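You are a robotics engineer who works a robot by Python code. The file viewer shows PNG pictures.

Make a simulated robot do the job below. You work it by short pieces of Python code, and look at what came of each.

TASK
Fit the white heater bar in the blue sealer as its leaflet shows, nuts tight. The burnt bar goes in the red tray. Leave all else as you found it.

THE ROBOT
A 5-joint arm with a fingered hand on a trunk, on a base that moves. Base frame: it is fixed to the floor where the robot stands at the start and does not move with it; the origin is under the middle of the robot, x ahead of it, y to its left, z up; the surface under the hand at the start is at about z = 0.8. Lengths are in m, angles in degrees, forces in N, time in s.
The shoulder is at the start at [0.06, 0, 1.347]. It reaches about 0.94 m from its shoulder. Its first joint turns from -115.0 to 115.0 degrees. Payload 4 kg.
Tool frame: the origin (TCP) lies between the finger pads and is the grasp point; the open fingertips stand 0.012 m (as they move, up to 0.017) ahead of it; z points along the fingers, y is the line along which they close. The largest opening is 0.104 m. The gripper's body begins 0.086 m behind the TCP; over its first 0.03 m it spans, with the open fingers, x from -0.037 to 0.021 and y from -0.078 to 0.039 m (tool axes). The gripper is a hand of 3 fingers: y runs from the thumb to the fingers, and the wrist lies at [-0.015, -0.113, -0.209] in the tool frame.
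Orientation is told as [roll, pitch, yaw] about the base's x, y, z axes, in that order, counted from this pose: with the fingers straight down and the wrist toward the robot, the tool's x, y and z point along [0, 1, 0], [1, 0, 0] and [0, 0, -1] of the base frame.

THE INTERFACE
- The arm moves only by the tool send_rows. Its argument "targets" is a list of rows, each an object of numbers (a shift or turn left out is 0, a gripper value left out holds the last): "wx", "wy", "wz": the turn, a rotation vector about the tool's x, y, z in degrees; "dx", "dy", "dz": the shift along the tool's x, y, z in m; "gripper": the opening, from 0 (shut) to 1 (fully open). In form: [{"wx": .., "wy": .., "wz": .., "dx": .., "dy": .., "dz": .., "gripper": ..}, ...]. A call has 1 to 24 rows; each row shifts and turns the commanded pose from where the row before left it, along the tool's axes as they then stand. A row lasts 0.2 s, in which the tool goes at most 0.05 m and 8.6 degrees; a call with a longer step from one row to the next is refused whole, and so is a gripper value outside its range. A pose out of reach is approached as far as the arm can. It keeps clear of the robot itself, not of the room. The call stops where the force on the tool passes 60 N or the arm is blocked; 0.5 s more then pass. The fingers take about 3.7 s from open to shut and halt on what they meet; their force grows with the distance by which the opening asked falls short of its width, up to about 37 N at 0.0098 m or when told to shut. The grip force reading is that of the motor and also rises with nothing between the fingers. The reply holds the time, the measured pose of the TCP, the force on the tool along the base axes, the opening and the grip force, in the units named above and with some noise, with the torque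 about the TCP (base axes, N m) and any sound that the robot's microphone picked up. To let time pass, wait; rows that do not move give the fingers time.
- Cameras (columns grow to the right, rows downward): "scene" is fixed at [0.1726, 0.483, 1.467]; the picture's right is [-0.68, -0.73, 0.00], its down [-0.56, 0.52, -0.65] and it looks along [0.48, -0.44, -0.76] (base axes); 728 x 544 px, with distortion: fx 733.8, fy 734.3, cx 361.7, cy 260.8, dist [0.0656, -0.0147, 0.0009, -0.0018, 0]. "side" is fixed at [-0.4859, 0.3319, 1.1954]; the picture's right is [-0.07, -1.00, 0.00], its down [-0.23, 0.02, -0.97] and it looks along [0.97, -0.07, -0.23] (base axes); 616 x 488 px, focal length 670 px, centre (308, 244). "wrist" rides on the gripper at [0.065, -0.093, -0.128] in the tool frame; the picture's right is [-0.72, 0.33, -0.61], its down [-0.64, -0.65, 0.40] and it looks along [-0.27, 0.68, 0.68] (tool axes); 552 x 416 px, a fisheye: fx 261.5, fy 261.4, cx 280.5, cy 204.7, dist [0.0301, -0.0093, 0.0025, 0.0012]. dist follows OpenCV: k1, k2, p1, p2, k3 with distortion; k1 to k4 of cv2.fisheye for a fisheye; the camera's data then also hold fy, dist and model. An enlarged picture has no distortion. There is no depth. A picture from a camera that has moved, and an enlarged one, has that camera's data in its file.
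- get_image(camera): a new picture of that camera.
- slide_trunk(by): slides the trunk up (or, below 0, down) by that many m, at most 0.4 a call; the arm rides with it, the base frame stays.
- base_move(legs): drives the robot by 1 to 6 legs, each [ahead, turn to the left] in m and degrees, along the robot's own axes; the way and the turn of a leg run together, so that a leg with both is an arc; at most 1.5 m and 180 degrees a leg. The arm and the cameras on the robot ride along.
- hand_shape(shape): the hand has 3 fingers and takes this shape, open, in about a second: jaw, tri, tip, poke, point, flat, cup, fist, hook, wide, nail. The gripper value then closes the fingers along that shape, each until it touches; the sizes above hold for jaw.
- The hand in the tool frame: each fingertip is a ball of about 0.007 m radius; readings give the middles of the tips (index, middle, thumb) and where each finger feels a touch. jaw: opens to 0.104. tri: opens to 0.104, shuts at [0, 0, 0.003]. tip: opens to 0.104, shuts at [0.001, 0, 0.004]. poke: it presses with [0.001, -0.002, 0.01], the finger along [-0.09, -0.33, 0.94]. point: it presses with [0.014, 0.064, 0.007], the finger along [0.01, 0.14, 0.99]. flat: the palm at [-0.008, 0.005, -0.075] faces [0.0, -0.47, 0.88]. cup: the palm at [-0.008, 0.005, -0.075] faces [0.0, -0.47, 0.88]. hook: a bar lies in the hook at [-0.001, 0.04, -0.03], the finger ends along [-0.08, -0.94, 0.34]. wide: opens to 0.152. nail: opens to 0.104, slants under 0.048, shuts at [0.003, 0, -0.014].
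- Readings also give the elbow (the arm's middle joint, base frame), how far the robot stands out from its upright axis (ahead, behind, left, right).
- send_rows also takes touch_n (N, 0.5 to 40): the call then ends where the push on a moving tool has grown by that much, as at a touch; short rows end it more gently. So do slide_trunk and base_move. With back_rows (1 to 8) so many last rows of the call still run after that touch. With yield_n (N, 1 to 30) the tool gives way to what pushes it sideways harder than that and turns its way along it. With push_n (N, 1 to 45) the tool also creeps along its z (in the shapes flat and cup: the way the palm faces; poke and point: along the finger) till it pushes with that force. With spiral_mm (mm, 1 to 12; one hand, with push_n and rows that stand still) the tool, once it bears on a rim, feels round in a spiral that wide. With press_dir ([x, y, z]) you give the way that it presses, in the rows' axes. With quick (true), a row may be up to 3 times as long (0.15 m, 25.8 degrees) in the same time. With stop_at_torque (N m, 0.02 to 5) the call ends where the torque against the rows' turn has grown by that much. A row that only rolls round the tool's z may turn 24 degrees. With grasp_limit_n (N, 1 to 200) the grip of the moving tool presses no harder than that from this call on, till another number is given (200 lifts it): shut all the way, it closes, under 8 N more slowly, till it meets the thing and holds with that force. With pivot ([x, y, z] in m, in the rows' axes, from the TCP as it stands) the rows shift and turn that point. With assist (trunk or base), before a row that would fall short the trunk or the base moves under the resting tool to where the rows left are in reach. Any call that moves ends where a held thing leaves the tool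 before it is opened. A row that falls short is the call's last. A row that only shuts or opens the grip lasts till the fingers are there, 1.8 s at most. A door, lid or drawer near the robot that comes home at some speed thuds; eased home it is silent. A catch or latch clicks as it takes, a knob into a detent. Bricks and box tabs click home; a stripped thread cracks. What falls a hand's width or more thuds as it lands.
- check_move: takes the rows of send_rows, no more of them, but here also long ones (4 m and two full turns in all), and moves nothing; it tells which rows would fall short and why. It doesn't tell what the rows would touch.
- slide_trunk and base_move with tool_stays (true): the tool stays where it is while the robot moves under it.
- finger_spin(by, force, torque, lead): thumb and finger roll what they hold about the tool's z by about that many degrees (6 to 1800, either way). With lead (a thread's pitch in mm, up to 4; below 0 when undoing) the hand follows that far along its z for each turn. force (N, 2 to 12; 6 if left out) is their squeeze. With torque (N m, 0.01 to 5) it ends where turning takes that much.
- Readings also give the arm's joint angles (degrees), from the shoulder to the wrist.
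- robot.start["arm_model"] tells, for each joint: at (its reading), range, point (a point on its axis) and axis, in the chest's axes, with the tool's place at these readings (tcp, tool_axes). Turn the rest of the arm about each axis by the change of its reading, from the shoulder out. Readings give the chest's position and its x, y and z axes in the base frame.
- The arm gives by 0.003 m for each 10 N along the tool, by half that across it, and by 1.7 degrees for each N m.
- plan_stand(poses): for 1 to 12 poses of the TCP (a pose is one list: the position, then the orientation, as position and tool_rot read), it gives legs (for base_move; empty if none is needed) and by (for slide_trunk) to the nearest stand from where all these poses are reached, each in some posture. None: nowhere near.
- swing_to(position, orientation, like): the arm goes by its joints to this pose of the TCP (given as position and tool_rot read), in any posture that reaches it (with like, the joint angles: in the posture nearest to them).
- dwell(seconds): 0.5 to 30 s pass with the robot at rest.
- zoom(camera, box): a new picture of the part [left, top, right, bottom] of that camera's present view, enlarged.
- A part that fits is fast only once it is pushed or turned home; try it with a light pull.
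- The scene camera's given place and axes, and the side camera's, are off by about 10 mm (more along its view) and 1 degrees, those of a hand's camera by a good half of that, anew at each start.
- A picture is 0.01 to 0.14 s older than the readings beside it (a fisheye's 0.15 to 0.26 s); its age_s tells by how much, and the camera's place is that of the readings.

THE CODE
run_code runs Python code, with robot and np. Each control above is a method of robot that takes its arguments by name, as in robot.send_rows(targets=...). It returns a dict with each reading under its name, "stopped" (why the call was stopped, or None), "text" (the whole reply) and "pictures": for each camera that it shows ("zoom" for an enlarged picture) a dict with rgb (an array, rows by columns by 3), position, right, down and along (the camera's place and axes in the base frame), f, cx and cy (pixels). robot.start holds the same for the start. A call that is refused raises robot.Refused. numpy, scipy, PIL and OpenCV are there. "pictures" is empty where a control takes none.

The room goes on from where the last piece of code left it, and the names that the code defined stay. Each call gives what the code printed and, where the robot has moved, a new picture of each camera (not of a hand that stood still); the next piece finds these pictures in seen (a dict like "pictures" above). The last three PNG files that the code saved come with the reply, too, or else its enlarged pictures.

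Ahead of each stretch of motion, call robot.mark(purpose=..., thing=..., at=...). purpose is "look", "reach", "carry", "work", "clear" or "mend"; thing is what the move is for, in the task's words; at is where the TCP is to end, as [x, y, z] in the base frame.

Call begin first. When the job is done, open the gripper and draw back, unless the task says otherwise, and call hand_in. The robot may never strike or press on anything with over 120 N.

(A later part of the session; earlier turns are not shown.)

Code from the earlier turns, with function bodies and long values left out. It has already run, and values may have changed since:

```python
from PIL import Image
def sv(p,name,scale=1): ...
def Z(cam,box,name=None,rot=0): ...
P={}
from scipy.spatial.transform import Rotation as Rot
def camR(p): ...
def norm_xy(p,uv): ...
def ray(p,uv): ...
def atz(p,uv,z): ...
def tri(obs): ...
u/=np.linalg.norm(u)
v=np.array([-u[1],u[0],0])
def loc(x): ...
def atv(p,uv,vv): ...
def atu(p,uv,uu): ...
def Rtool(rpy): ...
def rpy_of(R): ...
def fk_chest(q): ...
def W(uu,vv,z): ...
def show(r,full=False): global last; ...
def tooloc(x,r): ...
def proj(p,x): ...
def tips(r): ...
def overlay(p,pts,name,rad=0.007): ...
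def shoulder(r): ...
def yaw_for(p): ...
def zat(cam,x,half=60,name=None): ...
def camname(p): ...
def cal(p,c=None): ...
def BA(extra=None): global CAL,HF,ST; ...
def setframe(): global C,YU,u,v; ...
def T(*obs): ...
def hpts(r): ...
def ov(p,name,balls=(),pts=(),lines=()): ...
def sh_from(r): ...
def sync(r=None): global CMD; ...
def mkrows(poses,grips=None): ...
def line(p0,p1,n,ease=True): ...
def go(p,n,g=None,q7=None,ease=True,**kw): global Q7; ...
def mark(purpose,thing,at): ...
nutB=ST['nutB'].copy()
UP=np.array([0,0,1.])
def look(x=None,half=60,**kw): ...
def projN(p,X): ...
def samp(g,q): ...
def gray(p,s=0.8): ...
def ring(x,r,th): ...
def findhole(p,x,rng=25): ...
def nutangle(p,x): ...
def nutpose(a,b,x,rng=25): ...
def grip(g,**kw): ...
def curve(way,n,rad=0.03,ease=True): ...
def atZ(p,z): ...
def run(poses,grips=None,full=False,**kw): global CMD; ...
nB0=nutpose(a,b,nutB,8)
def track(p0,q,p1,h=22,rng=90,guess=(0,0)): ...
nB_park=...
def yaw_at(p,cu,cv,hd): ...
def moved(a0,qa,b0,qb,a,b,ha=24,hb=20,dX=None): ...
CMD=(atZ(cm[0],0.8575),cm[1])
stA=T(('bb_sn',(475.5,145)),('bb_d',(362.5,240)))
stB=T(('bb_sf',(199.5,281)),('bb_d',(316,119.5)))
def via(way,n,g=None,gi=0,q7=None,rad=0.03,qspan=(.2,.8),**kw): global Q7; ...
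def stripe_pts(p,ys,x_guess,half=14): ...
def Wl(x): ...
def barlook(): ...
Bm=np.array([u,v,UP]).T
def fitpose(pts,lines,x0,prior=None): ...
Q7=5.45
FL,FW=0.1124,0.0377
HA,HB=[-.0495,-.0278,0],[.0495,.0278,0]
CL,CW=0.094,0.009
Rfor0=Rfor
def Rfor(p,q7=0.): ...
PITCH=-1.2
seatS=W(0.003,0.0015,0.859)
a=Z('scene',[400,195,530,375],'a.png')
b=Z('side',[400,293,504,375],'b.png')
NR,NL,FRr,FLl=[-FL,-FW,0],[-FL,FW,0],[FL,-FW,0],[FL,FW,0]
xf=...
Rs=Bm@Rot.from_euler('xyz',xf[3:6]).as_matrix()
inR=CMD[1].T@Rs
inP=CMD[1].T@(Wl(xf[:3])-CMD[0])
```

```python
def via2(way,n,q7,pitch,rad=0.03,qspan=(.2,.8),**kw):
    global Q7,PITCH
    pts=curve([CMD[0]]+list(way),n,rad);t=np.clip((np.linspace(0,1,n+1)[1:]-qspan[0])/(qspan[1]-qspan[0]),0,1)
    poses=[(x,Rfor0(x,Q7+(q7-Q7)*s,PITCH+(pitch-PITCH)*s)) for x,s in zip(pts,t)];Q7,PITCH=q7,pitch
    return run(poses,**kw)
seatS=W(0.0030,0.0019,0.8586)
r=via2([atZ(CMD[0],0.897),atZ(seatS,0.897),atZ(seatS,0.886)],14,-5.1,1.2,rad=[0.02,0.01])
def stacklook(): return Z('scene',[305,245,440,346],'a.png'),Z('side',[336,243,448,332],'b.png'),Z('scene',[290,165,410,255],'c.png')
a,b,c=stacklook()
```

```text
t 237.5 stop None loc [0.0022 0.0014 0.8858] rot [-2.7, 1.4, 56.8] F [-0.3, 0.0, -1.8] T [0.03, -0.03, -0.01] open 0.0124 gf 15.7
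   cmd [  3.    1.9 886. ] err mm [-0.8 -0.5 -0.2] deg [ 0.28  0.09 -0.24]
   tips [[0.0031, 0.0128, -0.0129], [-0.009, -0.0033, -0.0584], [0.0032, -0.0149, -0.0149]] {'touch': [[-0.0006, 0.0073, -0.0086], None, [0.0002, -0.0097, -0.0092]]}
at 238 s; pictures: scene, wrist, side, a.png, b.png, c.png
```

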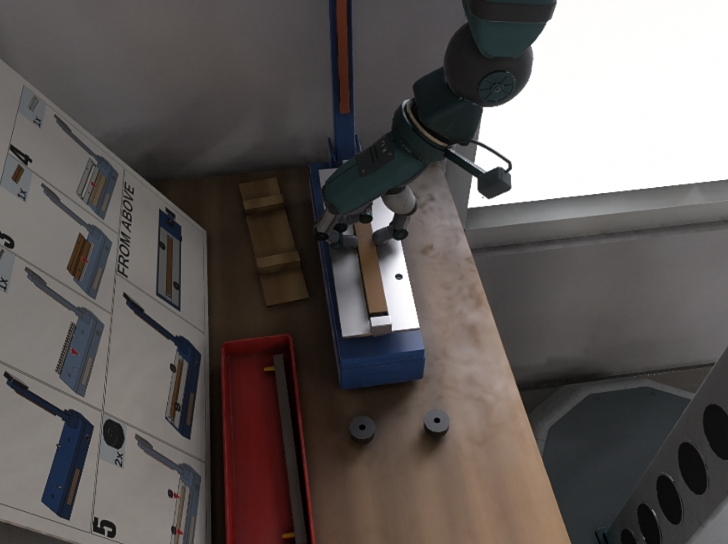

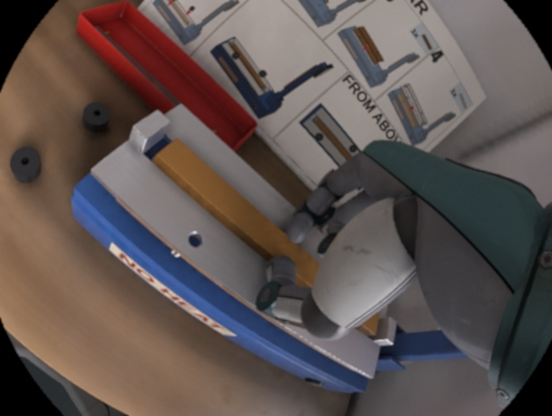

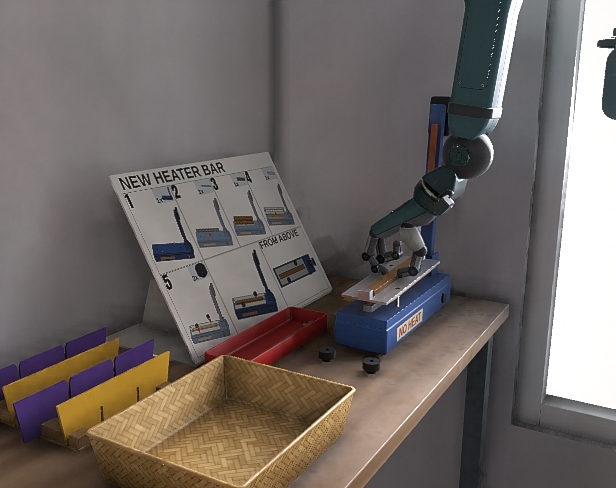

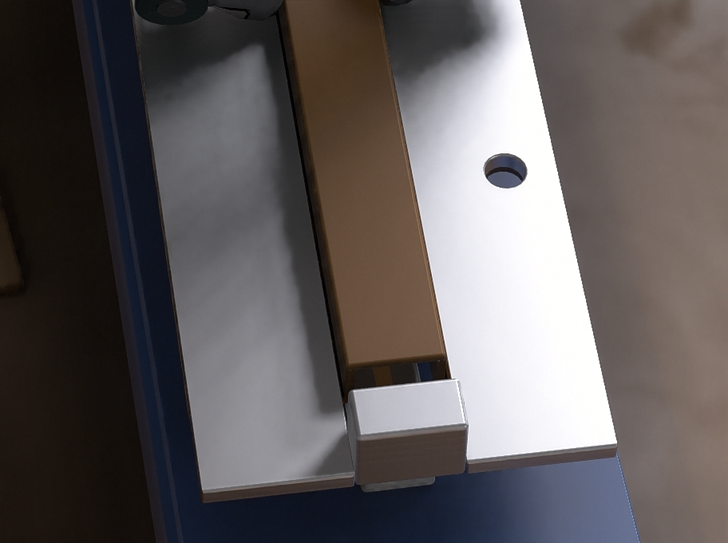

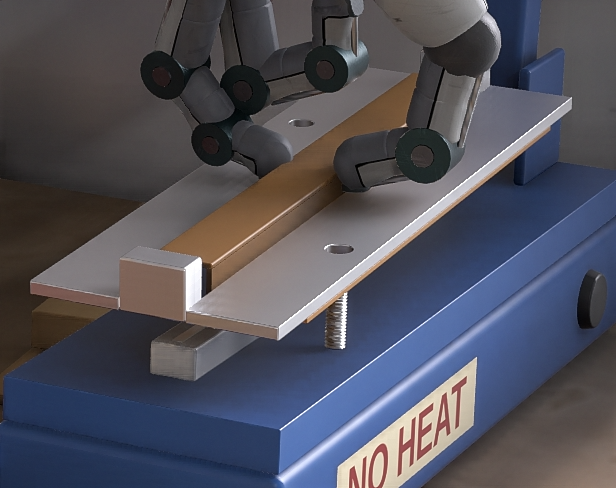

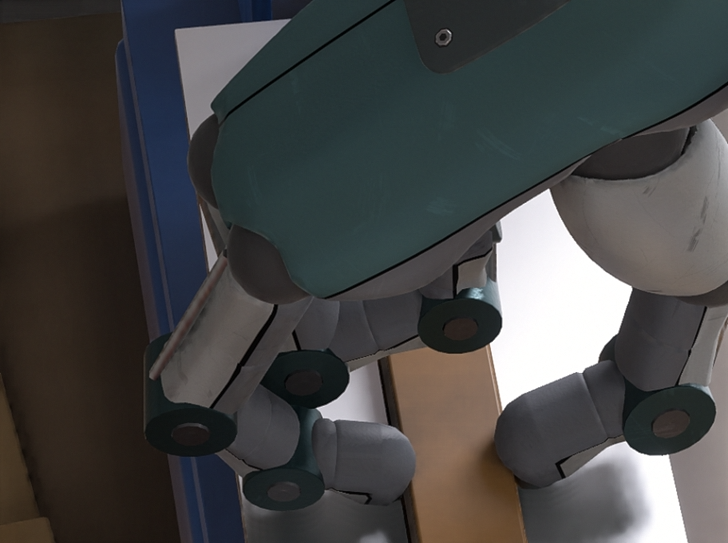

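```python
xf,Ff=fitpose([(a,(616,444),NR),(b,(278,327),NR),(a,(203,490),NL),(b,(31,281),NL),(c,(175,29),FLl),(b,(571,97),FRr),(a,(505.5,170.5),HA),(b,(338,248.5),HA),(b,(301,122.5),HB)],[],np.r_[0,0,.89,0,0,0])
dn=np.array([0,0,-.005])
print('holes',1000*(Ff(HA+dn)-stA[0]),1000*(Ff(HB+dn)-stB[0]),'ends',1000*Ff([-.094,0,-.005]),1000*Ff([.094,0,-.005]))
print('cover corner',T((a,(446,358)),(b,(212,264))),Ff([-CL,-CW,.007]))
```

```text
pose mm [  0.73  -0.72 890.71] deg [ 0.16 -3.3  -0.92] [] res [ 1.6 -0.1  0.9  0.  -1.7  0.2 -0.7 -0.3 -0.2 -0.   0.4 -0.3 -0.4  0.4
  0.8  0.2  0.1  0.2]
holes [0.875  0.0367 6.0914] [ 1.5471 -1.445  12.0107] ends [-92.815    0.7978 880.3078] [ 94.8488  -2.2255 891.1331]
cover corner (array([-0.0942, -0.0084,  0.8923]), [0.0002, 0.0002]) [-0.0936 -0.0082  0.8923]
at 238 s; pictures: none, as the robot has not moved
```

```python
p1=CMD[0]-0.0011*u+0.0008*v;Q7=-5.9
pts=[CMD[0]+(p1-CMD[0])*.7-0.001*UP,p1-0.003*UP,p1-0.006*UP,p1-0.0095*UP]
r=run([(x,Rfor(x,Q7)) for x in pts],touch_n=2.5)
a,b,c=stacklook()
```

```text
t 238.8 stop None loc [0.0028 0.0012 0.8753] rot [-3.3, 1.4, 57.6] F [-0.2, 0.5, -2.1] T [0.0, -0.03, 0.03] open 0.0124 gf 16.1
   cmd [  1.9   2.7 876.5] err mm [ 0.9 -1.5 -1.2] deg [ 0.15  0.06 -0.27]
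   tips [[0.0031, 0.0128, -0.0129], [-0.009, -0.0033, -0.0584], [0.0032, -0.0149, -0.0149]] {'touch': [[-0.0014, 0.0083, -0.0093], None, [0.0001, -0.0098, -0.0095]]}
at 239 s; pictures: scene, wrist, side, a.png, b.png, c.png
```

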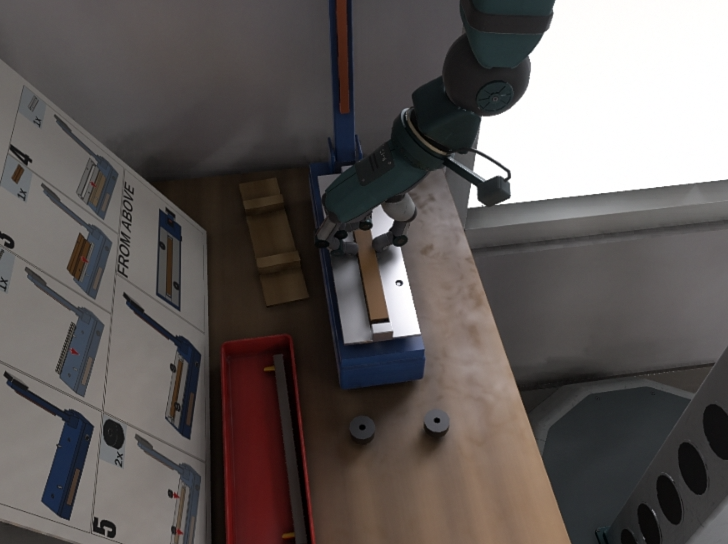

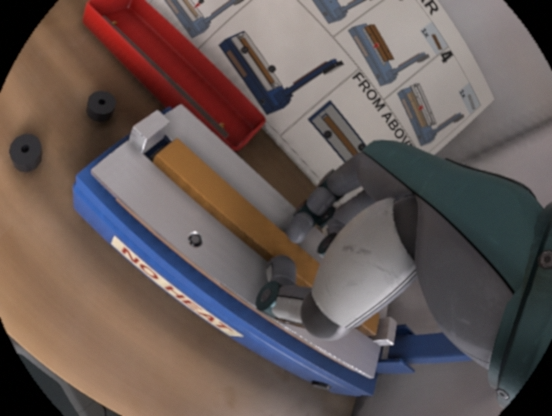

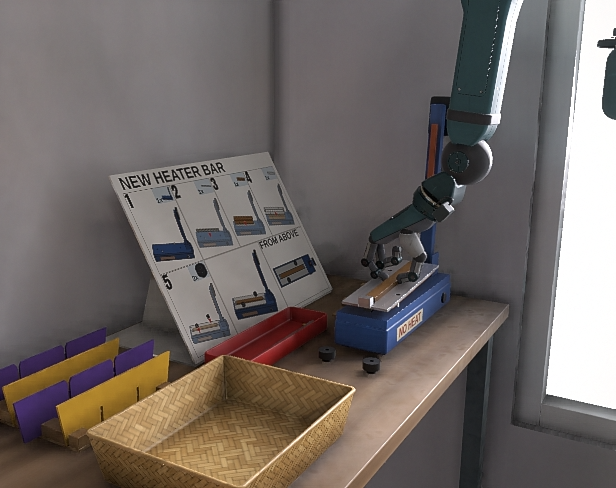

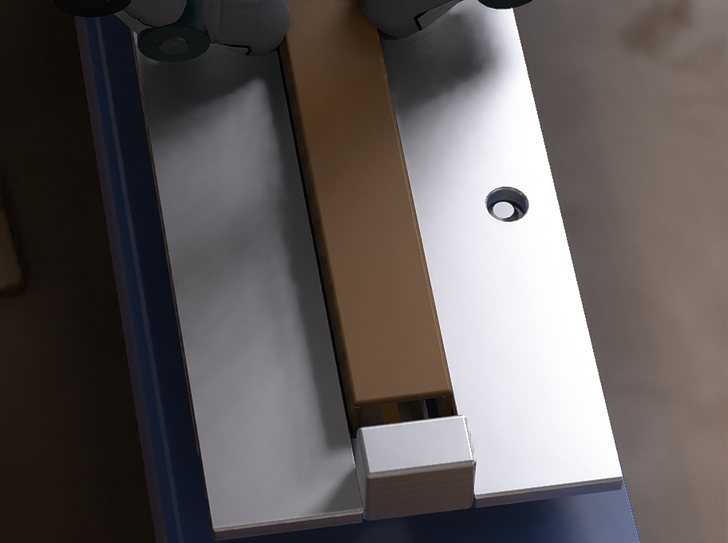

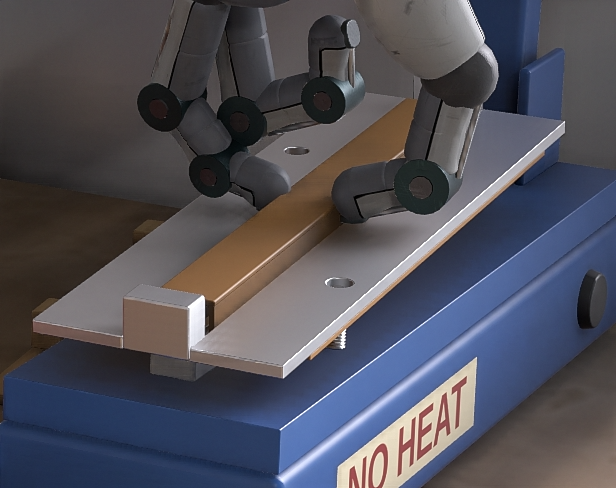

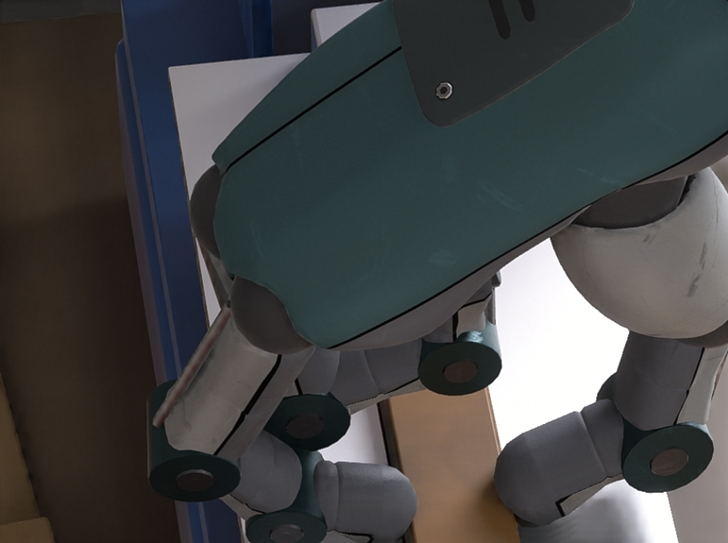

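```python
xf,Ff=fitpose([(a,(622,478),NR),(b,(283,366),NR),(a,(214,530),NL),(b,(33,320),NL),(c,(169,67),FLl),(b,(565,121),FRr),(a,(507.5,203.5),HA),(b,(339.5,283),HA),(b,(296,150.5),HB)],[],xf)
print('holes',1000*(Ff(HA+dn)-stA[0]),1000*(Ff(HB+dn)-stB[0]),'ends',1000*Ff([-.094,0,-.005]),1000*Ff([.094,0,-.005]))
cx=Ff(dn/2);p1=CMD[0]+np.clip(-0.0002-cx[0],-.001,.001)*u+np.clip(0.0001-cx[1],-.001,.001)*v
Q7+=float(np.clip((np.degrees(xf[5])+0.25)/0.86,-.5,.5))
pts=[p1-0.0008*UP,p1-0.003*UP,p1-0.006*UP,p1-0.009*UP]
r=run([(x,Rfor(x,Q7)) for x in pts],touch_n=2.5)
a,b,c=stacklook()
```

```text
pose mm [  0.02  -0.74 881.25] deg [-0.02 -3.98 -0.07] [] res [ 1.3 -0.4  0.3 -0.1 -1.3 -0.5  0.   0.2 -0.2 -0.  -0.2 -0.5 -0.2  1.4
  0.1 -0.1  0.5  0.2]
holes [ 0.6694 -0.7336 -3.8655] [ 0.4582 -0.7297  3.0541] ends [-93.4037  -0.6334 869.7412] [ 94.1431  -0.8493 882.7862]
t 240.0 stop None loc [0.0018 0.0033 0.8664] rot [-3.4, 1.6, 57.5] F [0.2, 0.2, -2.6] T [-0.04, -0.02, 0.01] open 0.0124 gf 16.3
   cmd [  1.5   3.5 867.5] err mm [ 0.2 -0.2 -1.1] deg [-0.08  0.27 -0.23]
   tips [[0.0031, 0.0128, -0.0129], [-0.009, -0.0033, -0.0584], [0.0032, -0.0149, -0.0149]] {'touch': [[-0.0015, 0.0082, -0.0092], None, [0.0, -0.0095, -0.0086]]}
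at 240 s; pictures: scene, wrist, side, a.png, b.png, c.png
```

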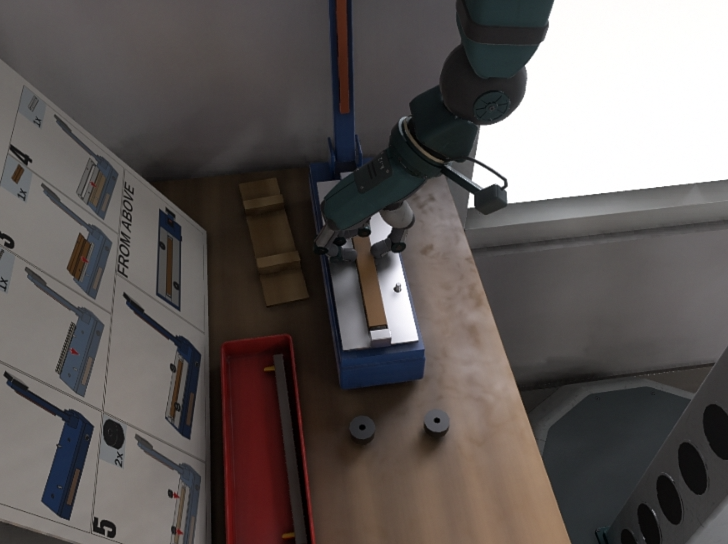

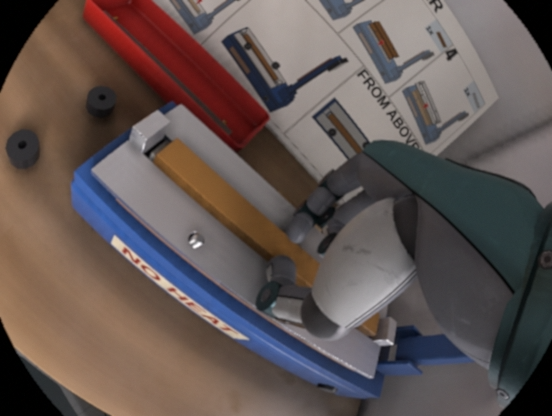

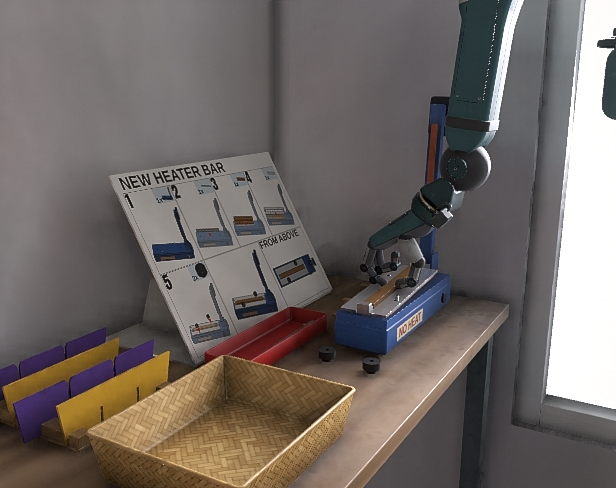

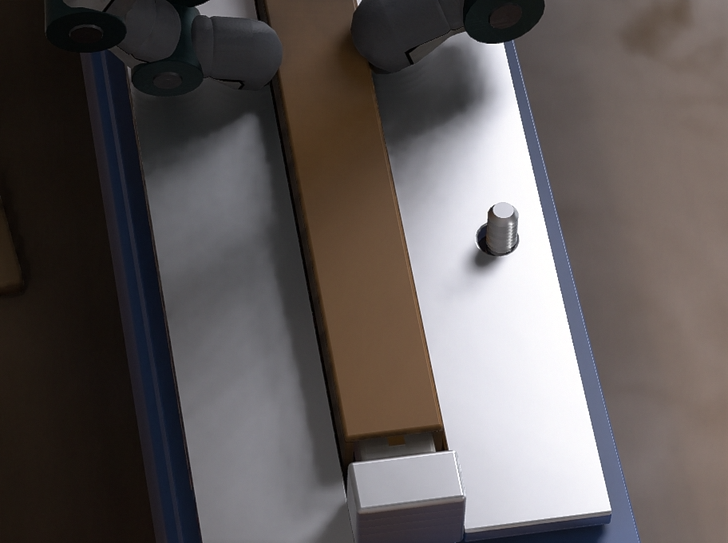

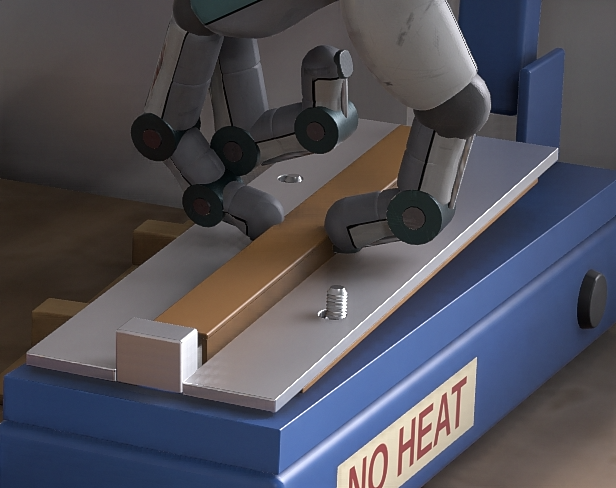

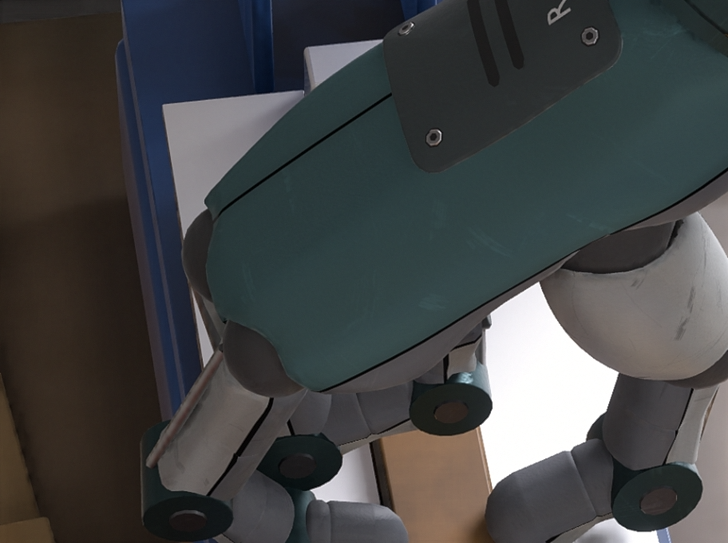

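```python
p1=CMD[0]-0.0007*v
pts=[p1-0.0015*UP,p1-0.004*UP,p1-0.007*UP,p1-0.009*UP,p1-0.0105*UP,p1-0.012*UP]
r=run([(x,Rfor(x,Q7)) for x in pts],touch_n=4.5)
a=Z('scene',[320,260,440,360],'a.png');b=Z('side',[336,255,448,344],'b.png');c=Z('scene',[300,160,420,260],'c.png')
```

```text
t 241.7 stop stopped in row 6: the force on the tool changed by as much as was asked; the commanded pose now lies on the row's line, as far along as the tool got loc [0.0016 0.003  0.859 ] rot [-3.1, 1.6, 57.7] F [1.8, -1.0, -1.3] T [0.01, 0.04, 0.02] open 0.0124 gf 15.8
   cmd [  1.5   2.8 859. ] err mm [0.1 0.1 0. ] deg [ 0.22  0.27 -0.02]
   tips [[0.0031, 0.0128, -0.0129], [-0.009, -0.0033, -0.0584], [0.0032, -0.0149, -0.0149]] {'touch': [[-0.0009, 0.009, -0.0088], None, [0.0001, -0.0099, -0.0089]]}
at 242 s; pictures: scene, wrist, side, a.png, b.png, c.png
```

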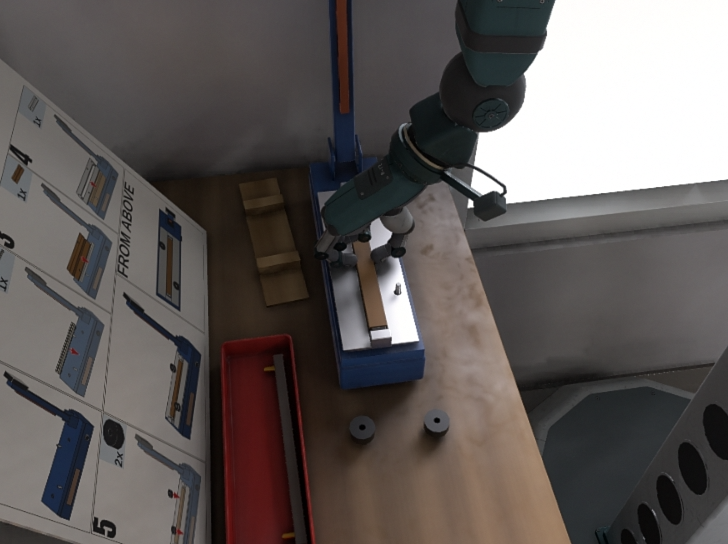

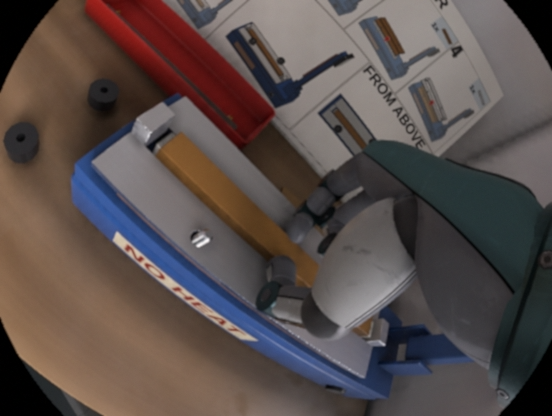

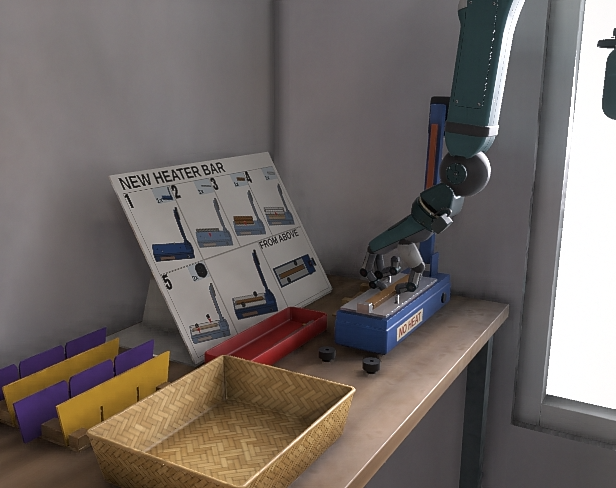

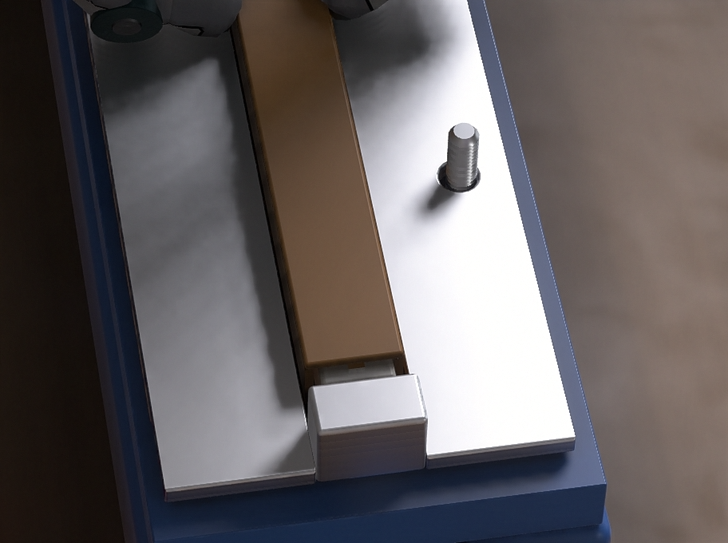

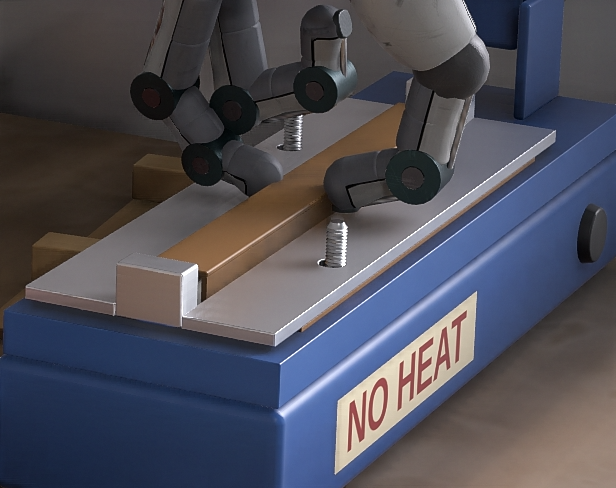

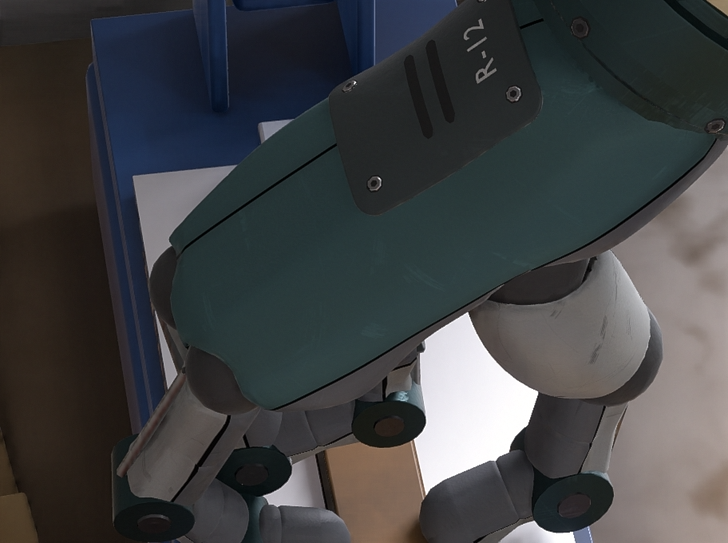

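```python
mark('clear','cover with frame',CMD[0]+0.03*UP)
r=grip(0.26)
gN=W(-0.1742,0.0288,0.8175)
mark('reach','far nut',gN)
r=via2([atZ(CMD[0],0.890),atZ(gN,0.890),atZ(gN,0.872)],13,0.,0.,rad=[0.015,0.015])
P['re_n']=Z('scene',[320,260,440,360]);P['re_d']=Z('side',[332,255,434,336]);P['re_f']=Z('scene',[300,160,420,260],'c.png')
r=show(robot.hand_shape(shape='tip'))
r=go(atZ(gN,0.848),9,g=0.36,ease=False)
r=go(gN+0.015*UP,4)
a,b=look(nB_park+0.01*UP);nB_park=nutpose(a,b,nB_park,10)
```

```text
t 243.0 stop None loc [0.0016 0.0023 0.8598] rot [-3.1, 1.6, 57.7] F [-0.9, 0.4, 0.2] T [-0.02, 0.02, -0.01] open 0.0276 gf 0.0
   cmd [  1.5   2.8 859. ] err mm [ 0.1 -0.5  0.8] deg [ 0.22  0.27 -0.02]
   tips [[0.0025, 0.0218, -0.0142], [-0.0093, -0.0038, -0.0486], [0.0015, -0.0206, -0.015]] {'mean force': [0.59, 0.01, -0.06]}
t 246.0 stop None loc [-0.1751  0.0291  0.872 ] rot [0.1, 0.2, 71.0] F [1.1, -0.4, 0.3] T [-0.01, 0.01, -0.01] open 0.0274 gf 0.0
   cmd [-174.2   28.8  872. ] err mm [-0.9  0.3  0. ] deg [ 0.1   0.2  -0.25]
   tips [[0.0025, 0.0218, -0.0142], [-0.0096, -0.0041, -0.0471], [0.0015, -0.0206, -0.015]] {}
t 246.9 stop None loc [-0.1749  0.0291  0.8716] rot [0.1, 0.2, 71.0] F [-0.2, 0.9, -1.1] T [-0.01, -0.01, 0.0] open 0.0939 gf 0.1
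t 249.1 stop None loc [-0.1747  0.0279  0.8472] rot [0.1, 0.2, 71.0] F [-0.4, -0.1, -0.4] T [-0.01, 0.01, 0.0] open 0.036 gf 0.0
   cmd [-174.2   28.8  848. ] err mm [-0.5 -0.9 -0.8] deg [ 0.1   0.2  -0.25]
   tips [[-0.0003, 0.0244, 0.0035], [-0.0096, -0.0041, -0.0471], [0.0001, -0.0249, 0.0022]] {}
t 250.3 stop None loc [-0.1756  0.0288  0.8318] rot [0.2, 0.2, 71.0] F [0.7, -0.3, -0.6] T [-0.04, 0.02, 0.0] open 0.0362 gf 0.1
   cmd [-174.2   28.8  832.5] err mm [-1.4 -0.  -0.7] deg [ 0.2   0.2  -0.25]
   tips [[-0.0003, 0.0244, 0.0035], [-0.0096, -0.0041, -0.0471], [-0.0003, -0.0274, 0.0026]] {}
nut [-173.69   29.09  818.56] [0.0001, 0.0001] ang 28.0 [353.2089 366.6291] [295.3632 306.5838]
at 250 s; pictures: scene, wrist, side, c.png, a.png, b.png
```

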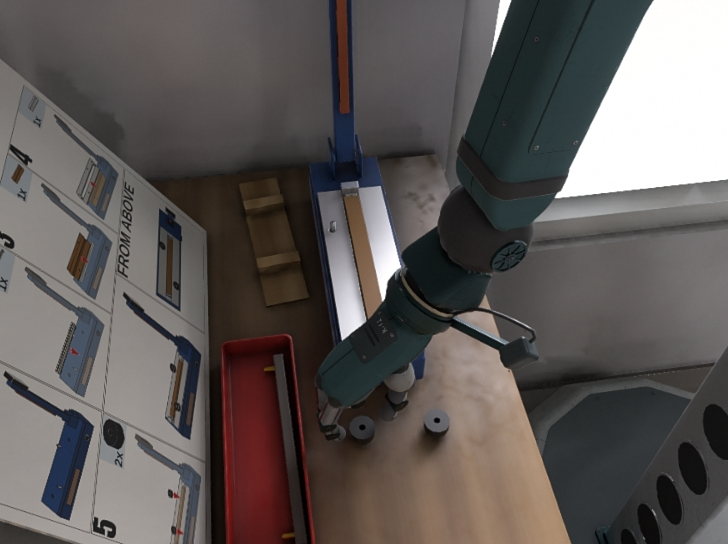

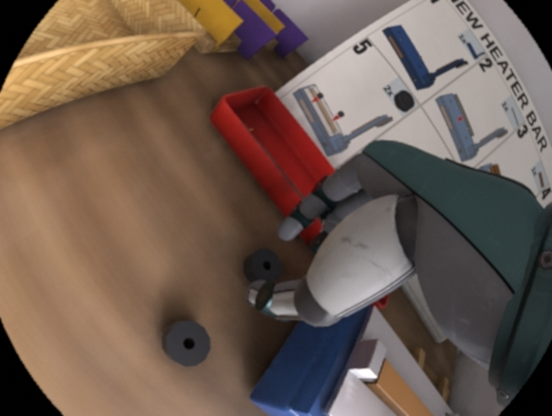

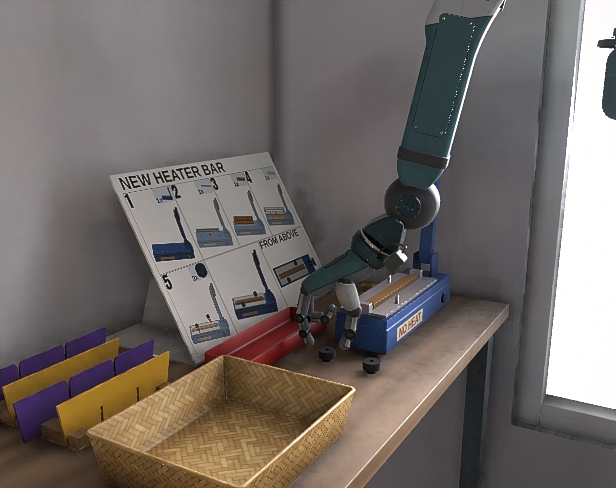

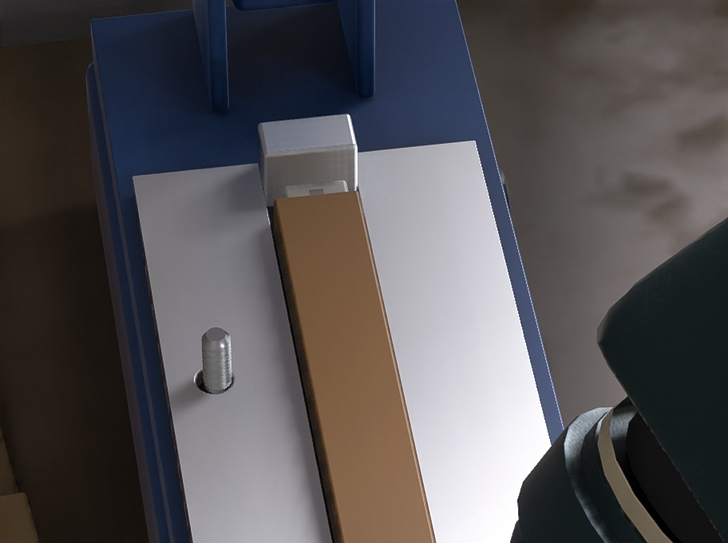

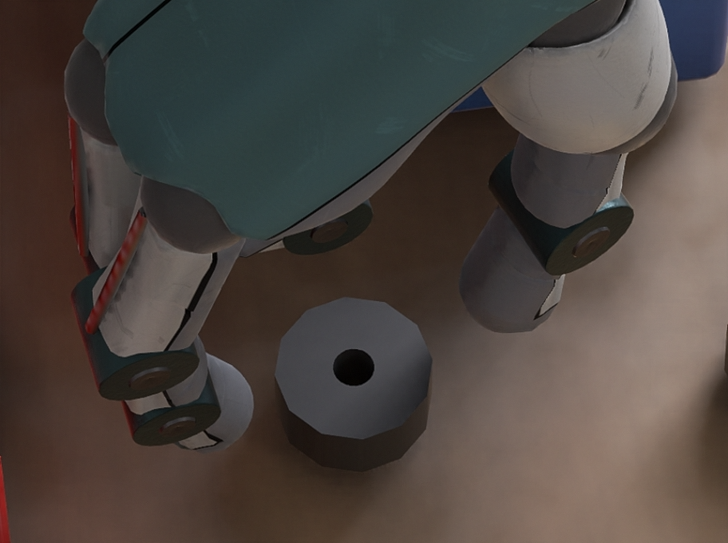

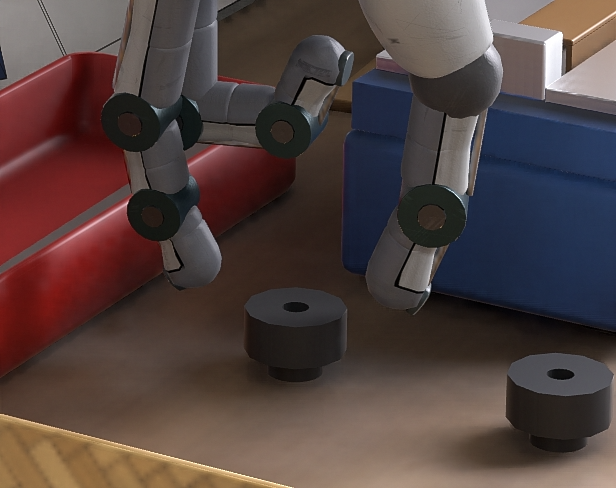

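```python
ti=T((a,(209,406)),(b,(192,261)));tt=T((a,(506,288)),(b,(396,281)));mid=(ti[0]+tt[0])/2;print(ti,tt,mid)
cen=Wl(mid)+0.0013*CMD[1][:,1]
gN=CMD[0]+atZ(nB_park-cen,0.8153-mid[2]);print(loc(gN))
r=go(gN,5,g=0.33)
r=grip(0.0,grasp_limit_n=8)
a,b=look(nB_park+0.01*UP);n=nutpose(a,b,nB_park,14)
```

```text
(array([-0.1825,  0.0534,  0.8287]), [0.0002, 0.0002]) (array([-0.1692,  0.0038,  0.829 ]), [0.0001, 0.0001]) [-0.1759  0.0286  0.8288]
[-0.1717  0.0281  0.819 ]
t 251.7 stop None loc [-0.1724  0.0289  0.8169] rot [0.0, 0.1, 70.9] F [-0.3, 0.6, -0.9] T [0.01, 0.01, -0.01] open 0.0352 gf 0.1
   cmd [-171.7   28.1  819. ] err mm [-0.7  0.9 -2.1] deg [ 0.    0.1  -0.12]
   tips [[-0.0003, 0.0244, 0.0035], [-0.0096, -0.0041, -0.0471], [-0.0003, -0.0256, 0.0027]] {}
t 253.2 stop None loc [-0.1724  0.0288  0.8168] rot [0.0, 0.2, 70.9] F [0.2, 0.0, -0.3] T [0.01, 0.02, 0.01] open 0.0213 gf 8.2
   cmd [-171.7   28.1  819. ] err mm [-0.7  0.7 -2.2] deg [ 0.    0.2  -0.12]
   tips [[0.0012, 0.0147, 0.0035], [-0.009, -0.0031, -0.0529], [-0.0001, -0.0206, 0.003]] {'mean force': [0.01, 0.12, 0.16], 'touch': [[0.0005, 0.0111, 0.0042], None, [-0.0001, -0.0144, 0.0026]]}
nut [-173.1    25.77  819.1 ] [0.0001, 0.0001] ang 0.0 [373.3069 358.6284] [308.2394 306.4447]
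at 253 s; pictures: scene, wrist, side, a.png, b.png
```

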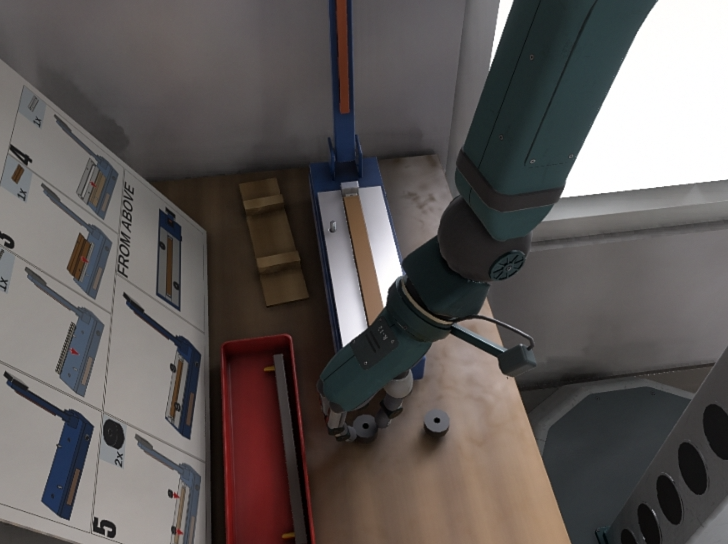

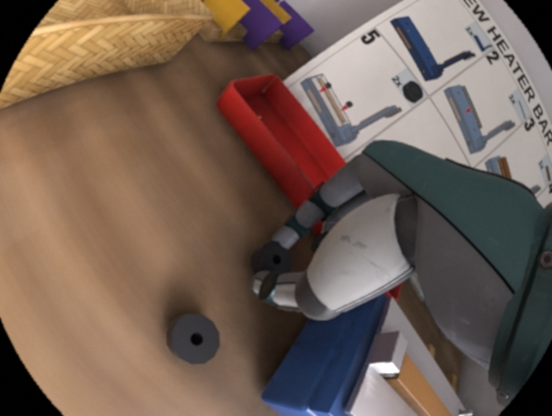

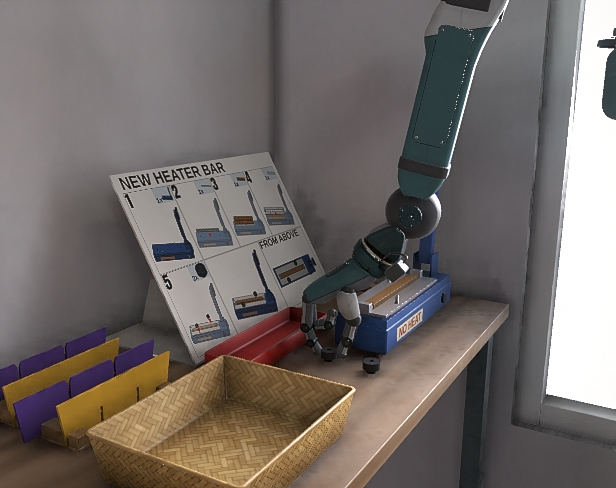

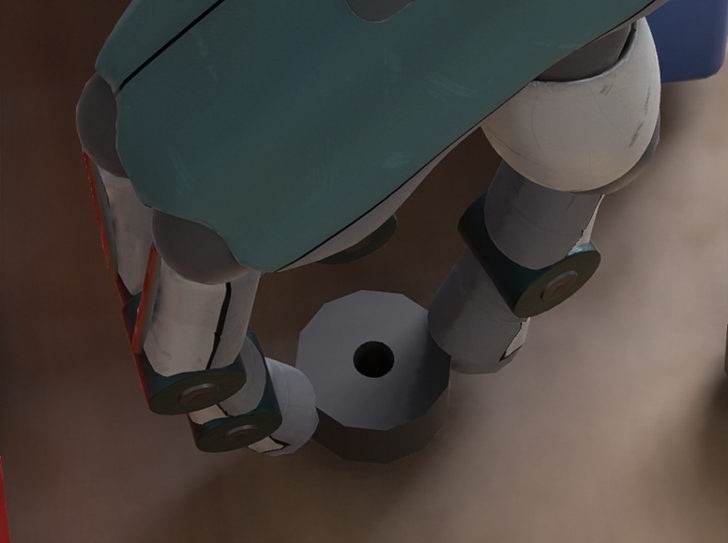

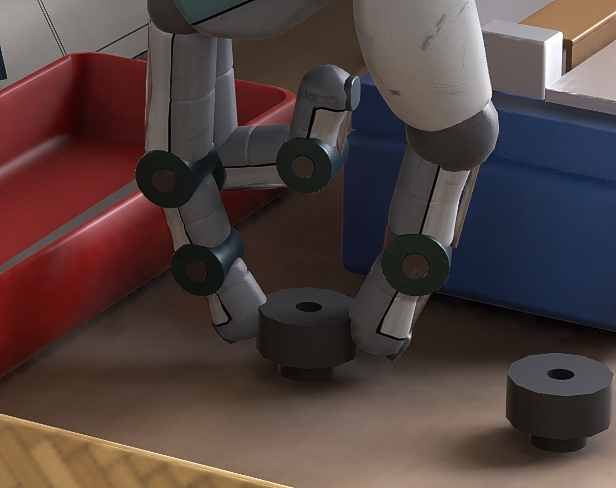

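```python
hB=W(0.0505,0.0330,0.8970)
mark('carry','far nut',atZ(hB,0.8828))
r=via([atZ(CMD[0],0.907),atZ(hB,0.907),hB],16,rad=[0.025,0.008])
a,b=look(nutB);n=nutpose(a,b,atZ(nB0,0.898),20)
Image.fromarray(b['rgb'][160:340,200:400]).resize((1000,900),Image.LANCZOS).save('c.png')
```

```text
t 256.8 stop None loc [0.0493 0.0319 0.8961] rot [0.2, 0.1, 47.5] F [0.7, 0.5, -0.4] T [0.04, -0.04, 0.0] open 0.0197 gf 8.3
   cmd [ 50.5  33.  897. ] err mm [-1.2 -1.1 -0.9] deg [ 0.2   0.1  -0.33]
   tips [[0.0012, 0.0147, 0.0035], [-0.0075, -0.0022, -0.0584], [0.001, -0.0191, 0.003]] {'touch': [[0.0014, 0.0105, 0.0039], None, [0.0015, -0.0138, 0.0028]]}
nut [ 47.29  29.13 895.98] [0.0, 0.0] ang 9.5 [352.8069 266.2224] [293.2213 216.1497]
at 257 s; pictures: scene, wrist, side, a.png, b.png, c.png
```

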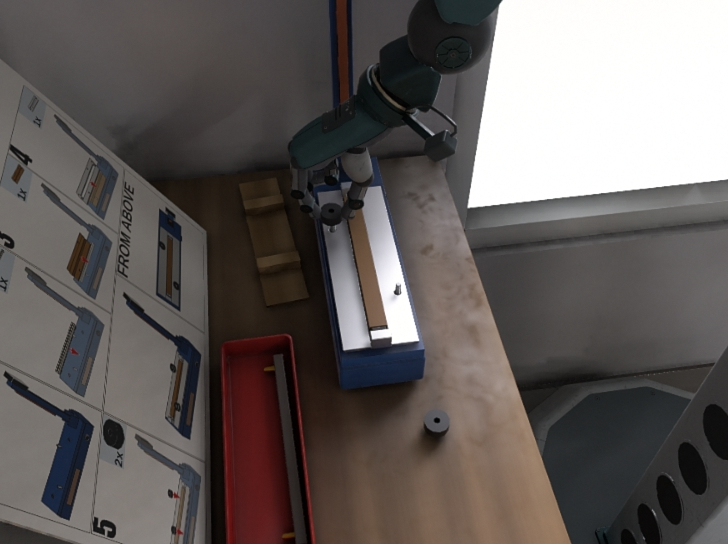

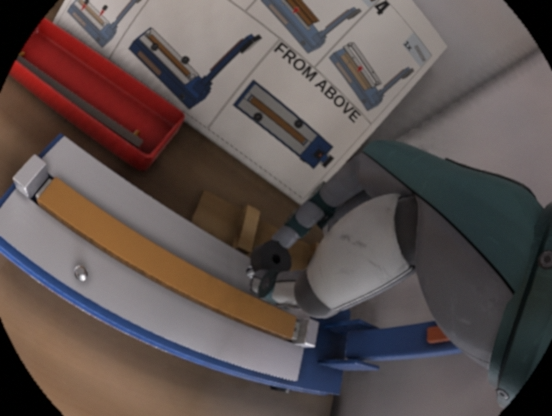

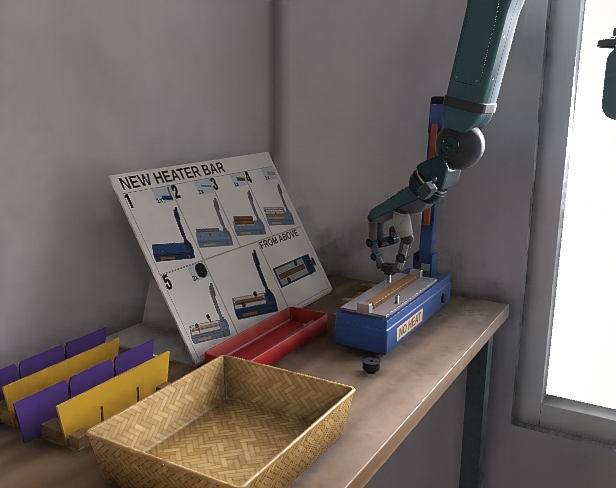

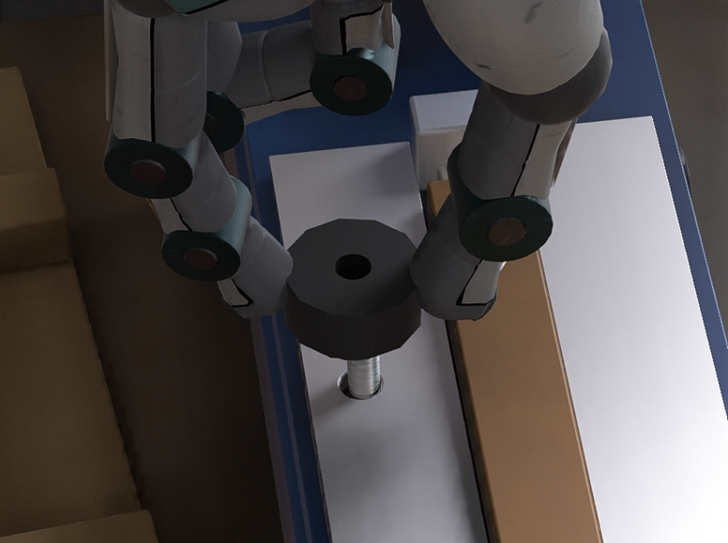

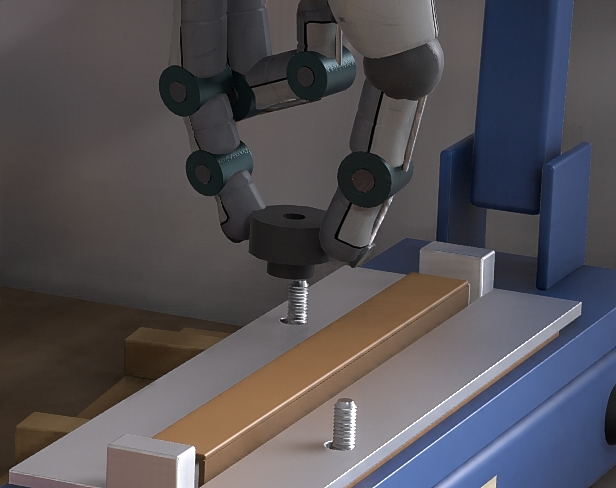

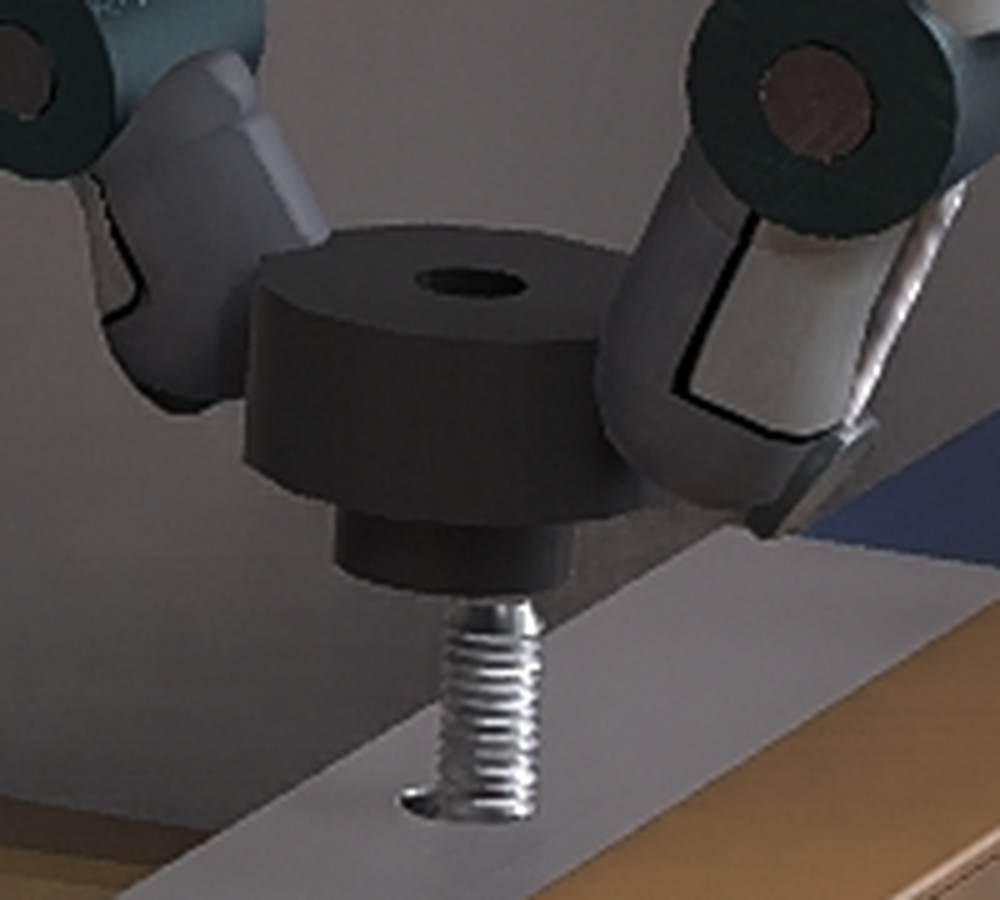

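```python
p1=CMD[0]+0.0020*u-0.0018*v
pts=[CMD[0]+(p1-CMD[0])*.6,p1-0.0005*UP,p1-0.002*UP]
r=run([(x,Rfor(x,Q7)) for x in pts],touch_n=2.5)
a,b=look(nutB);n=nutpose(a,b,atZ(nB0,0.894),15)
e=loc(nB0)-loc(n)-np.array([0,0.0004,0]);print(e)
if np.hypot(*e[:2])<0.0013:
    p1=CMD[0]+e[0]*u+e[1]*v;dz=n[2]-0.8842
    pts=[p1-0.0008*UP,p1-0.003*UP,p1-0.006*UP,p1-(dz-0.001)*UP,p1-(dz+0.0008)*UP]
    r=run([(x,Rfor(x,Q7)) for x in pts],touch_n=2.5)
    a,b=look(nutB);n=nutpose(a,b,atZ(nB0,0.885),20)
```

```text
t 257.9 stop None loc [0.0526 0.0306 0.8937] rot [0.1, 0.1, 47.5] F [0.7, 0.1, 0.0] T [0.01, 0.02, 0.02] open 0.0197 gf 8.0
   cmd [ 52.5  31.2 895. ] err mm [ 0.1 -0.6 -1.3] deg [ 0.1  0.1 -0.1]
   tips [[0.0012, 0.0147, 0.0035], [-0.0075, -0.0022, -0.0584], [0.001, -0.0191, 0.003]] {'touch': [[0.001, 0.0114, 0.0041], None, [0.0014, -0.0142, 0.003]]}
nut [ 48.42  27.72 893.36] [0.0, 0.0] ang 8.5 [360.133  271.4134] [299.0321 224.6141]
[ 0.001  -0.0003 -0.0122]
t 259.2 stop None loc [0.0548 0.0306 0.884 ] rot [0.1, 0.2, 47.5] F [0.5, -0.4, -0.3] T [-0.01, 0.01, -0.03] open 0.0197 gf 7.8
   cmd [ 53.5  30.9 885. ] err mm [ 1.2 -0.3 -1. ] deg [0.1  0.2  0.02]
   tips [[0.0012, 0.0165, 0.0047], [-0.0075, -0.0022, -0.0584], [0.001, -0.0191, 0.003]] {'touch': [[0.0011, 0.0114, 0.0039], None, [0.0013, -0.0137, 0.0024]]}
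nut [ 49.42  27.77 884.15] [0.0001, 0.0001] ang 5.5 [360.8163 303.3143] [299.0327 254.4511]
at 259 s; pictures: scene, wrist, side, a.png, b.png
```

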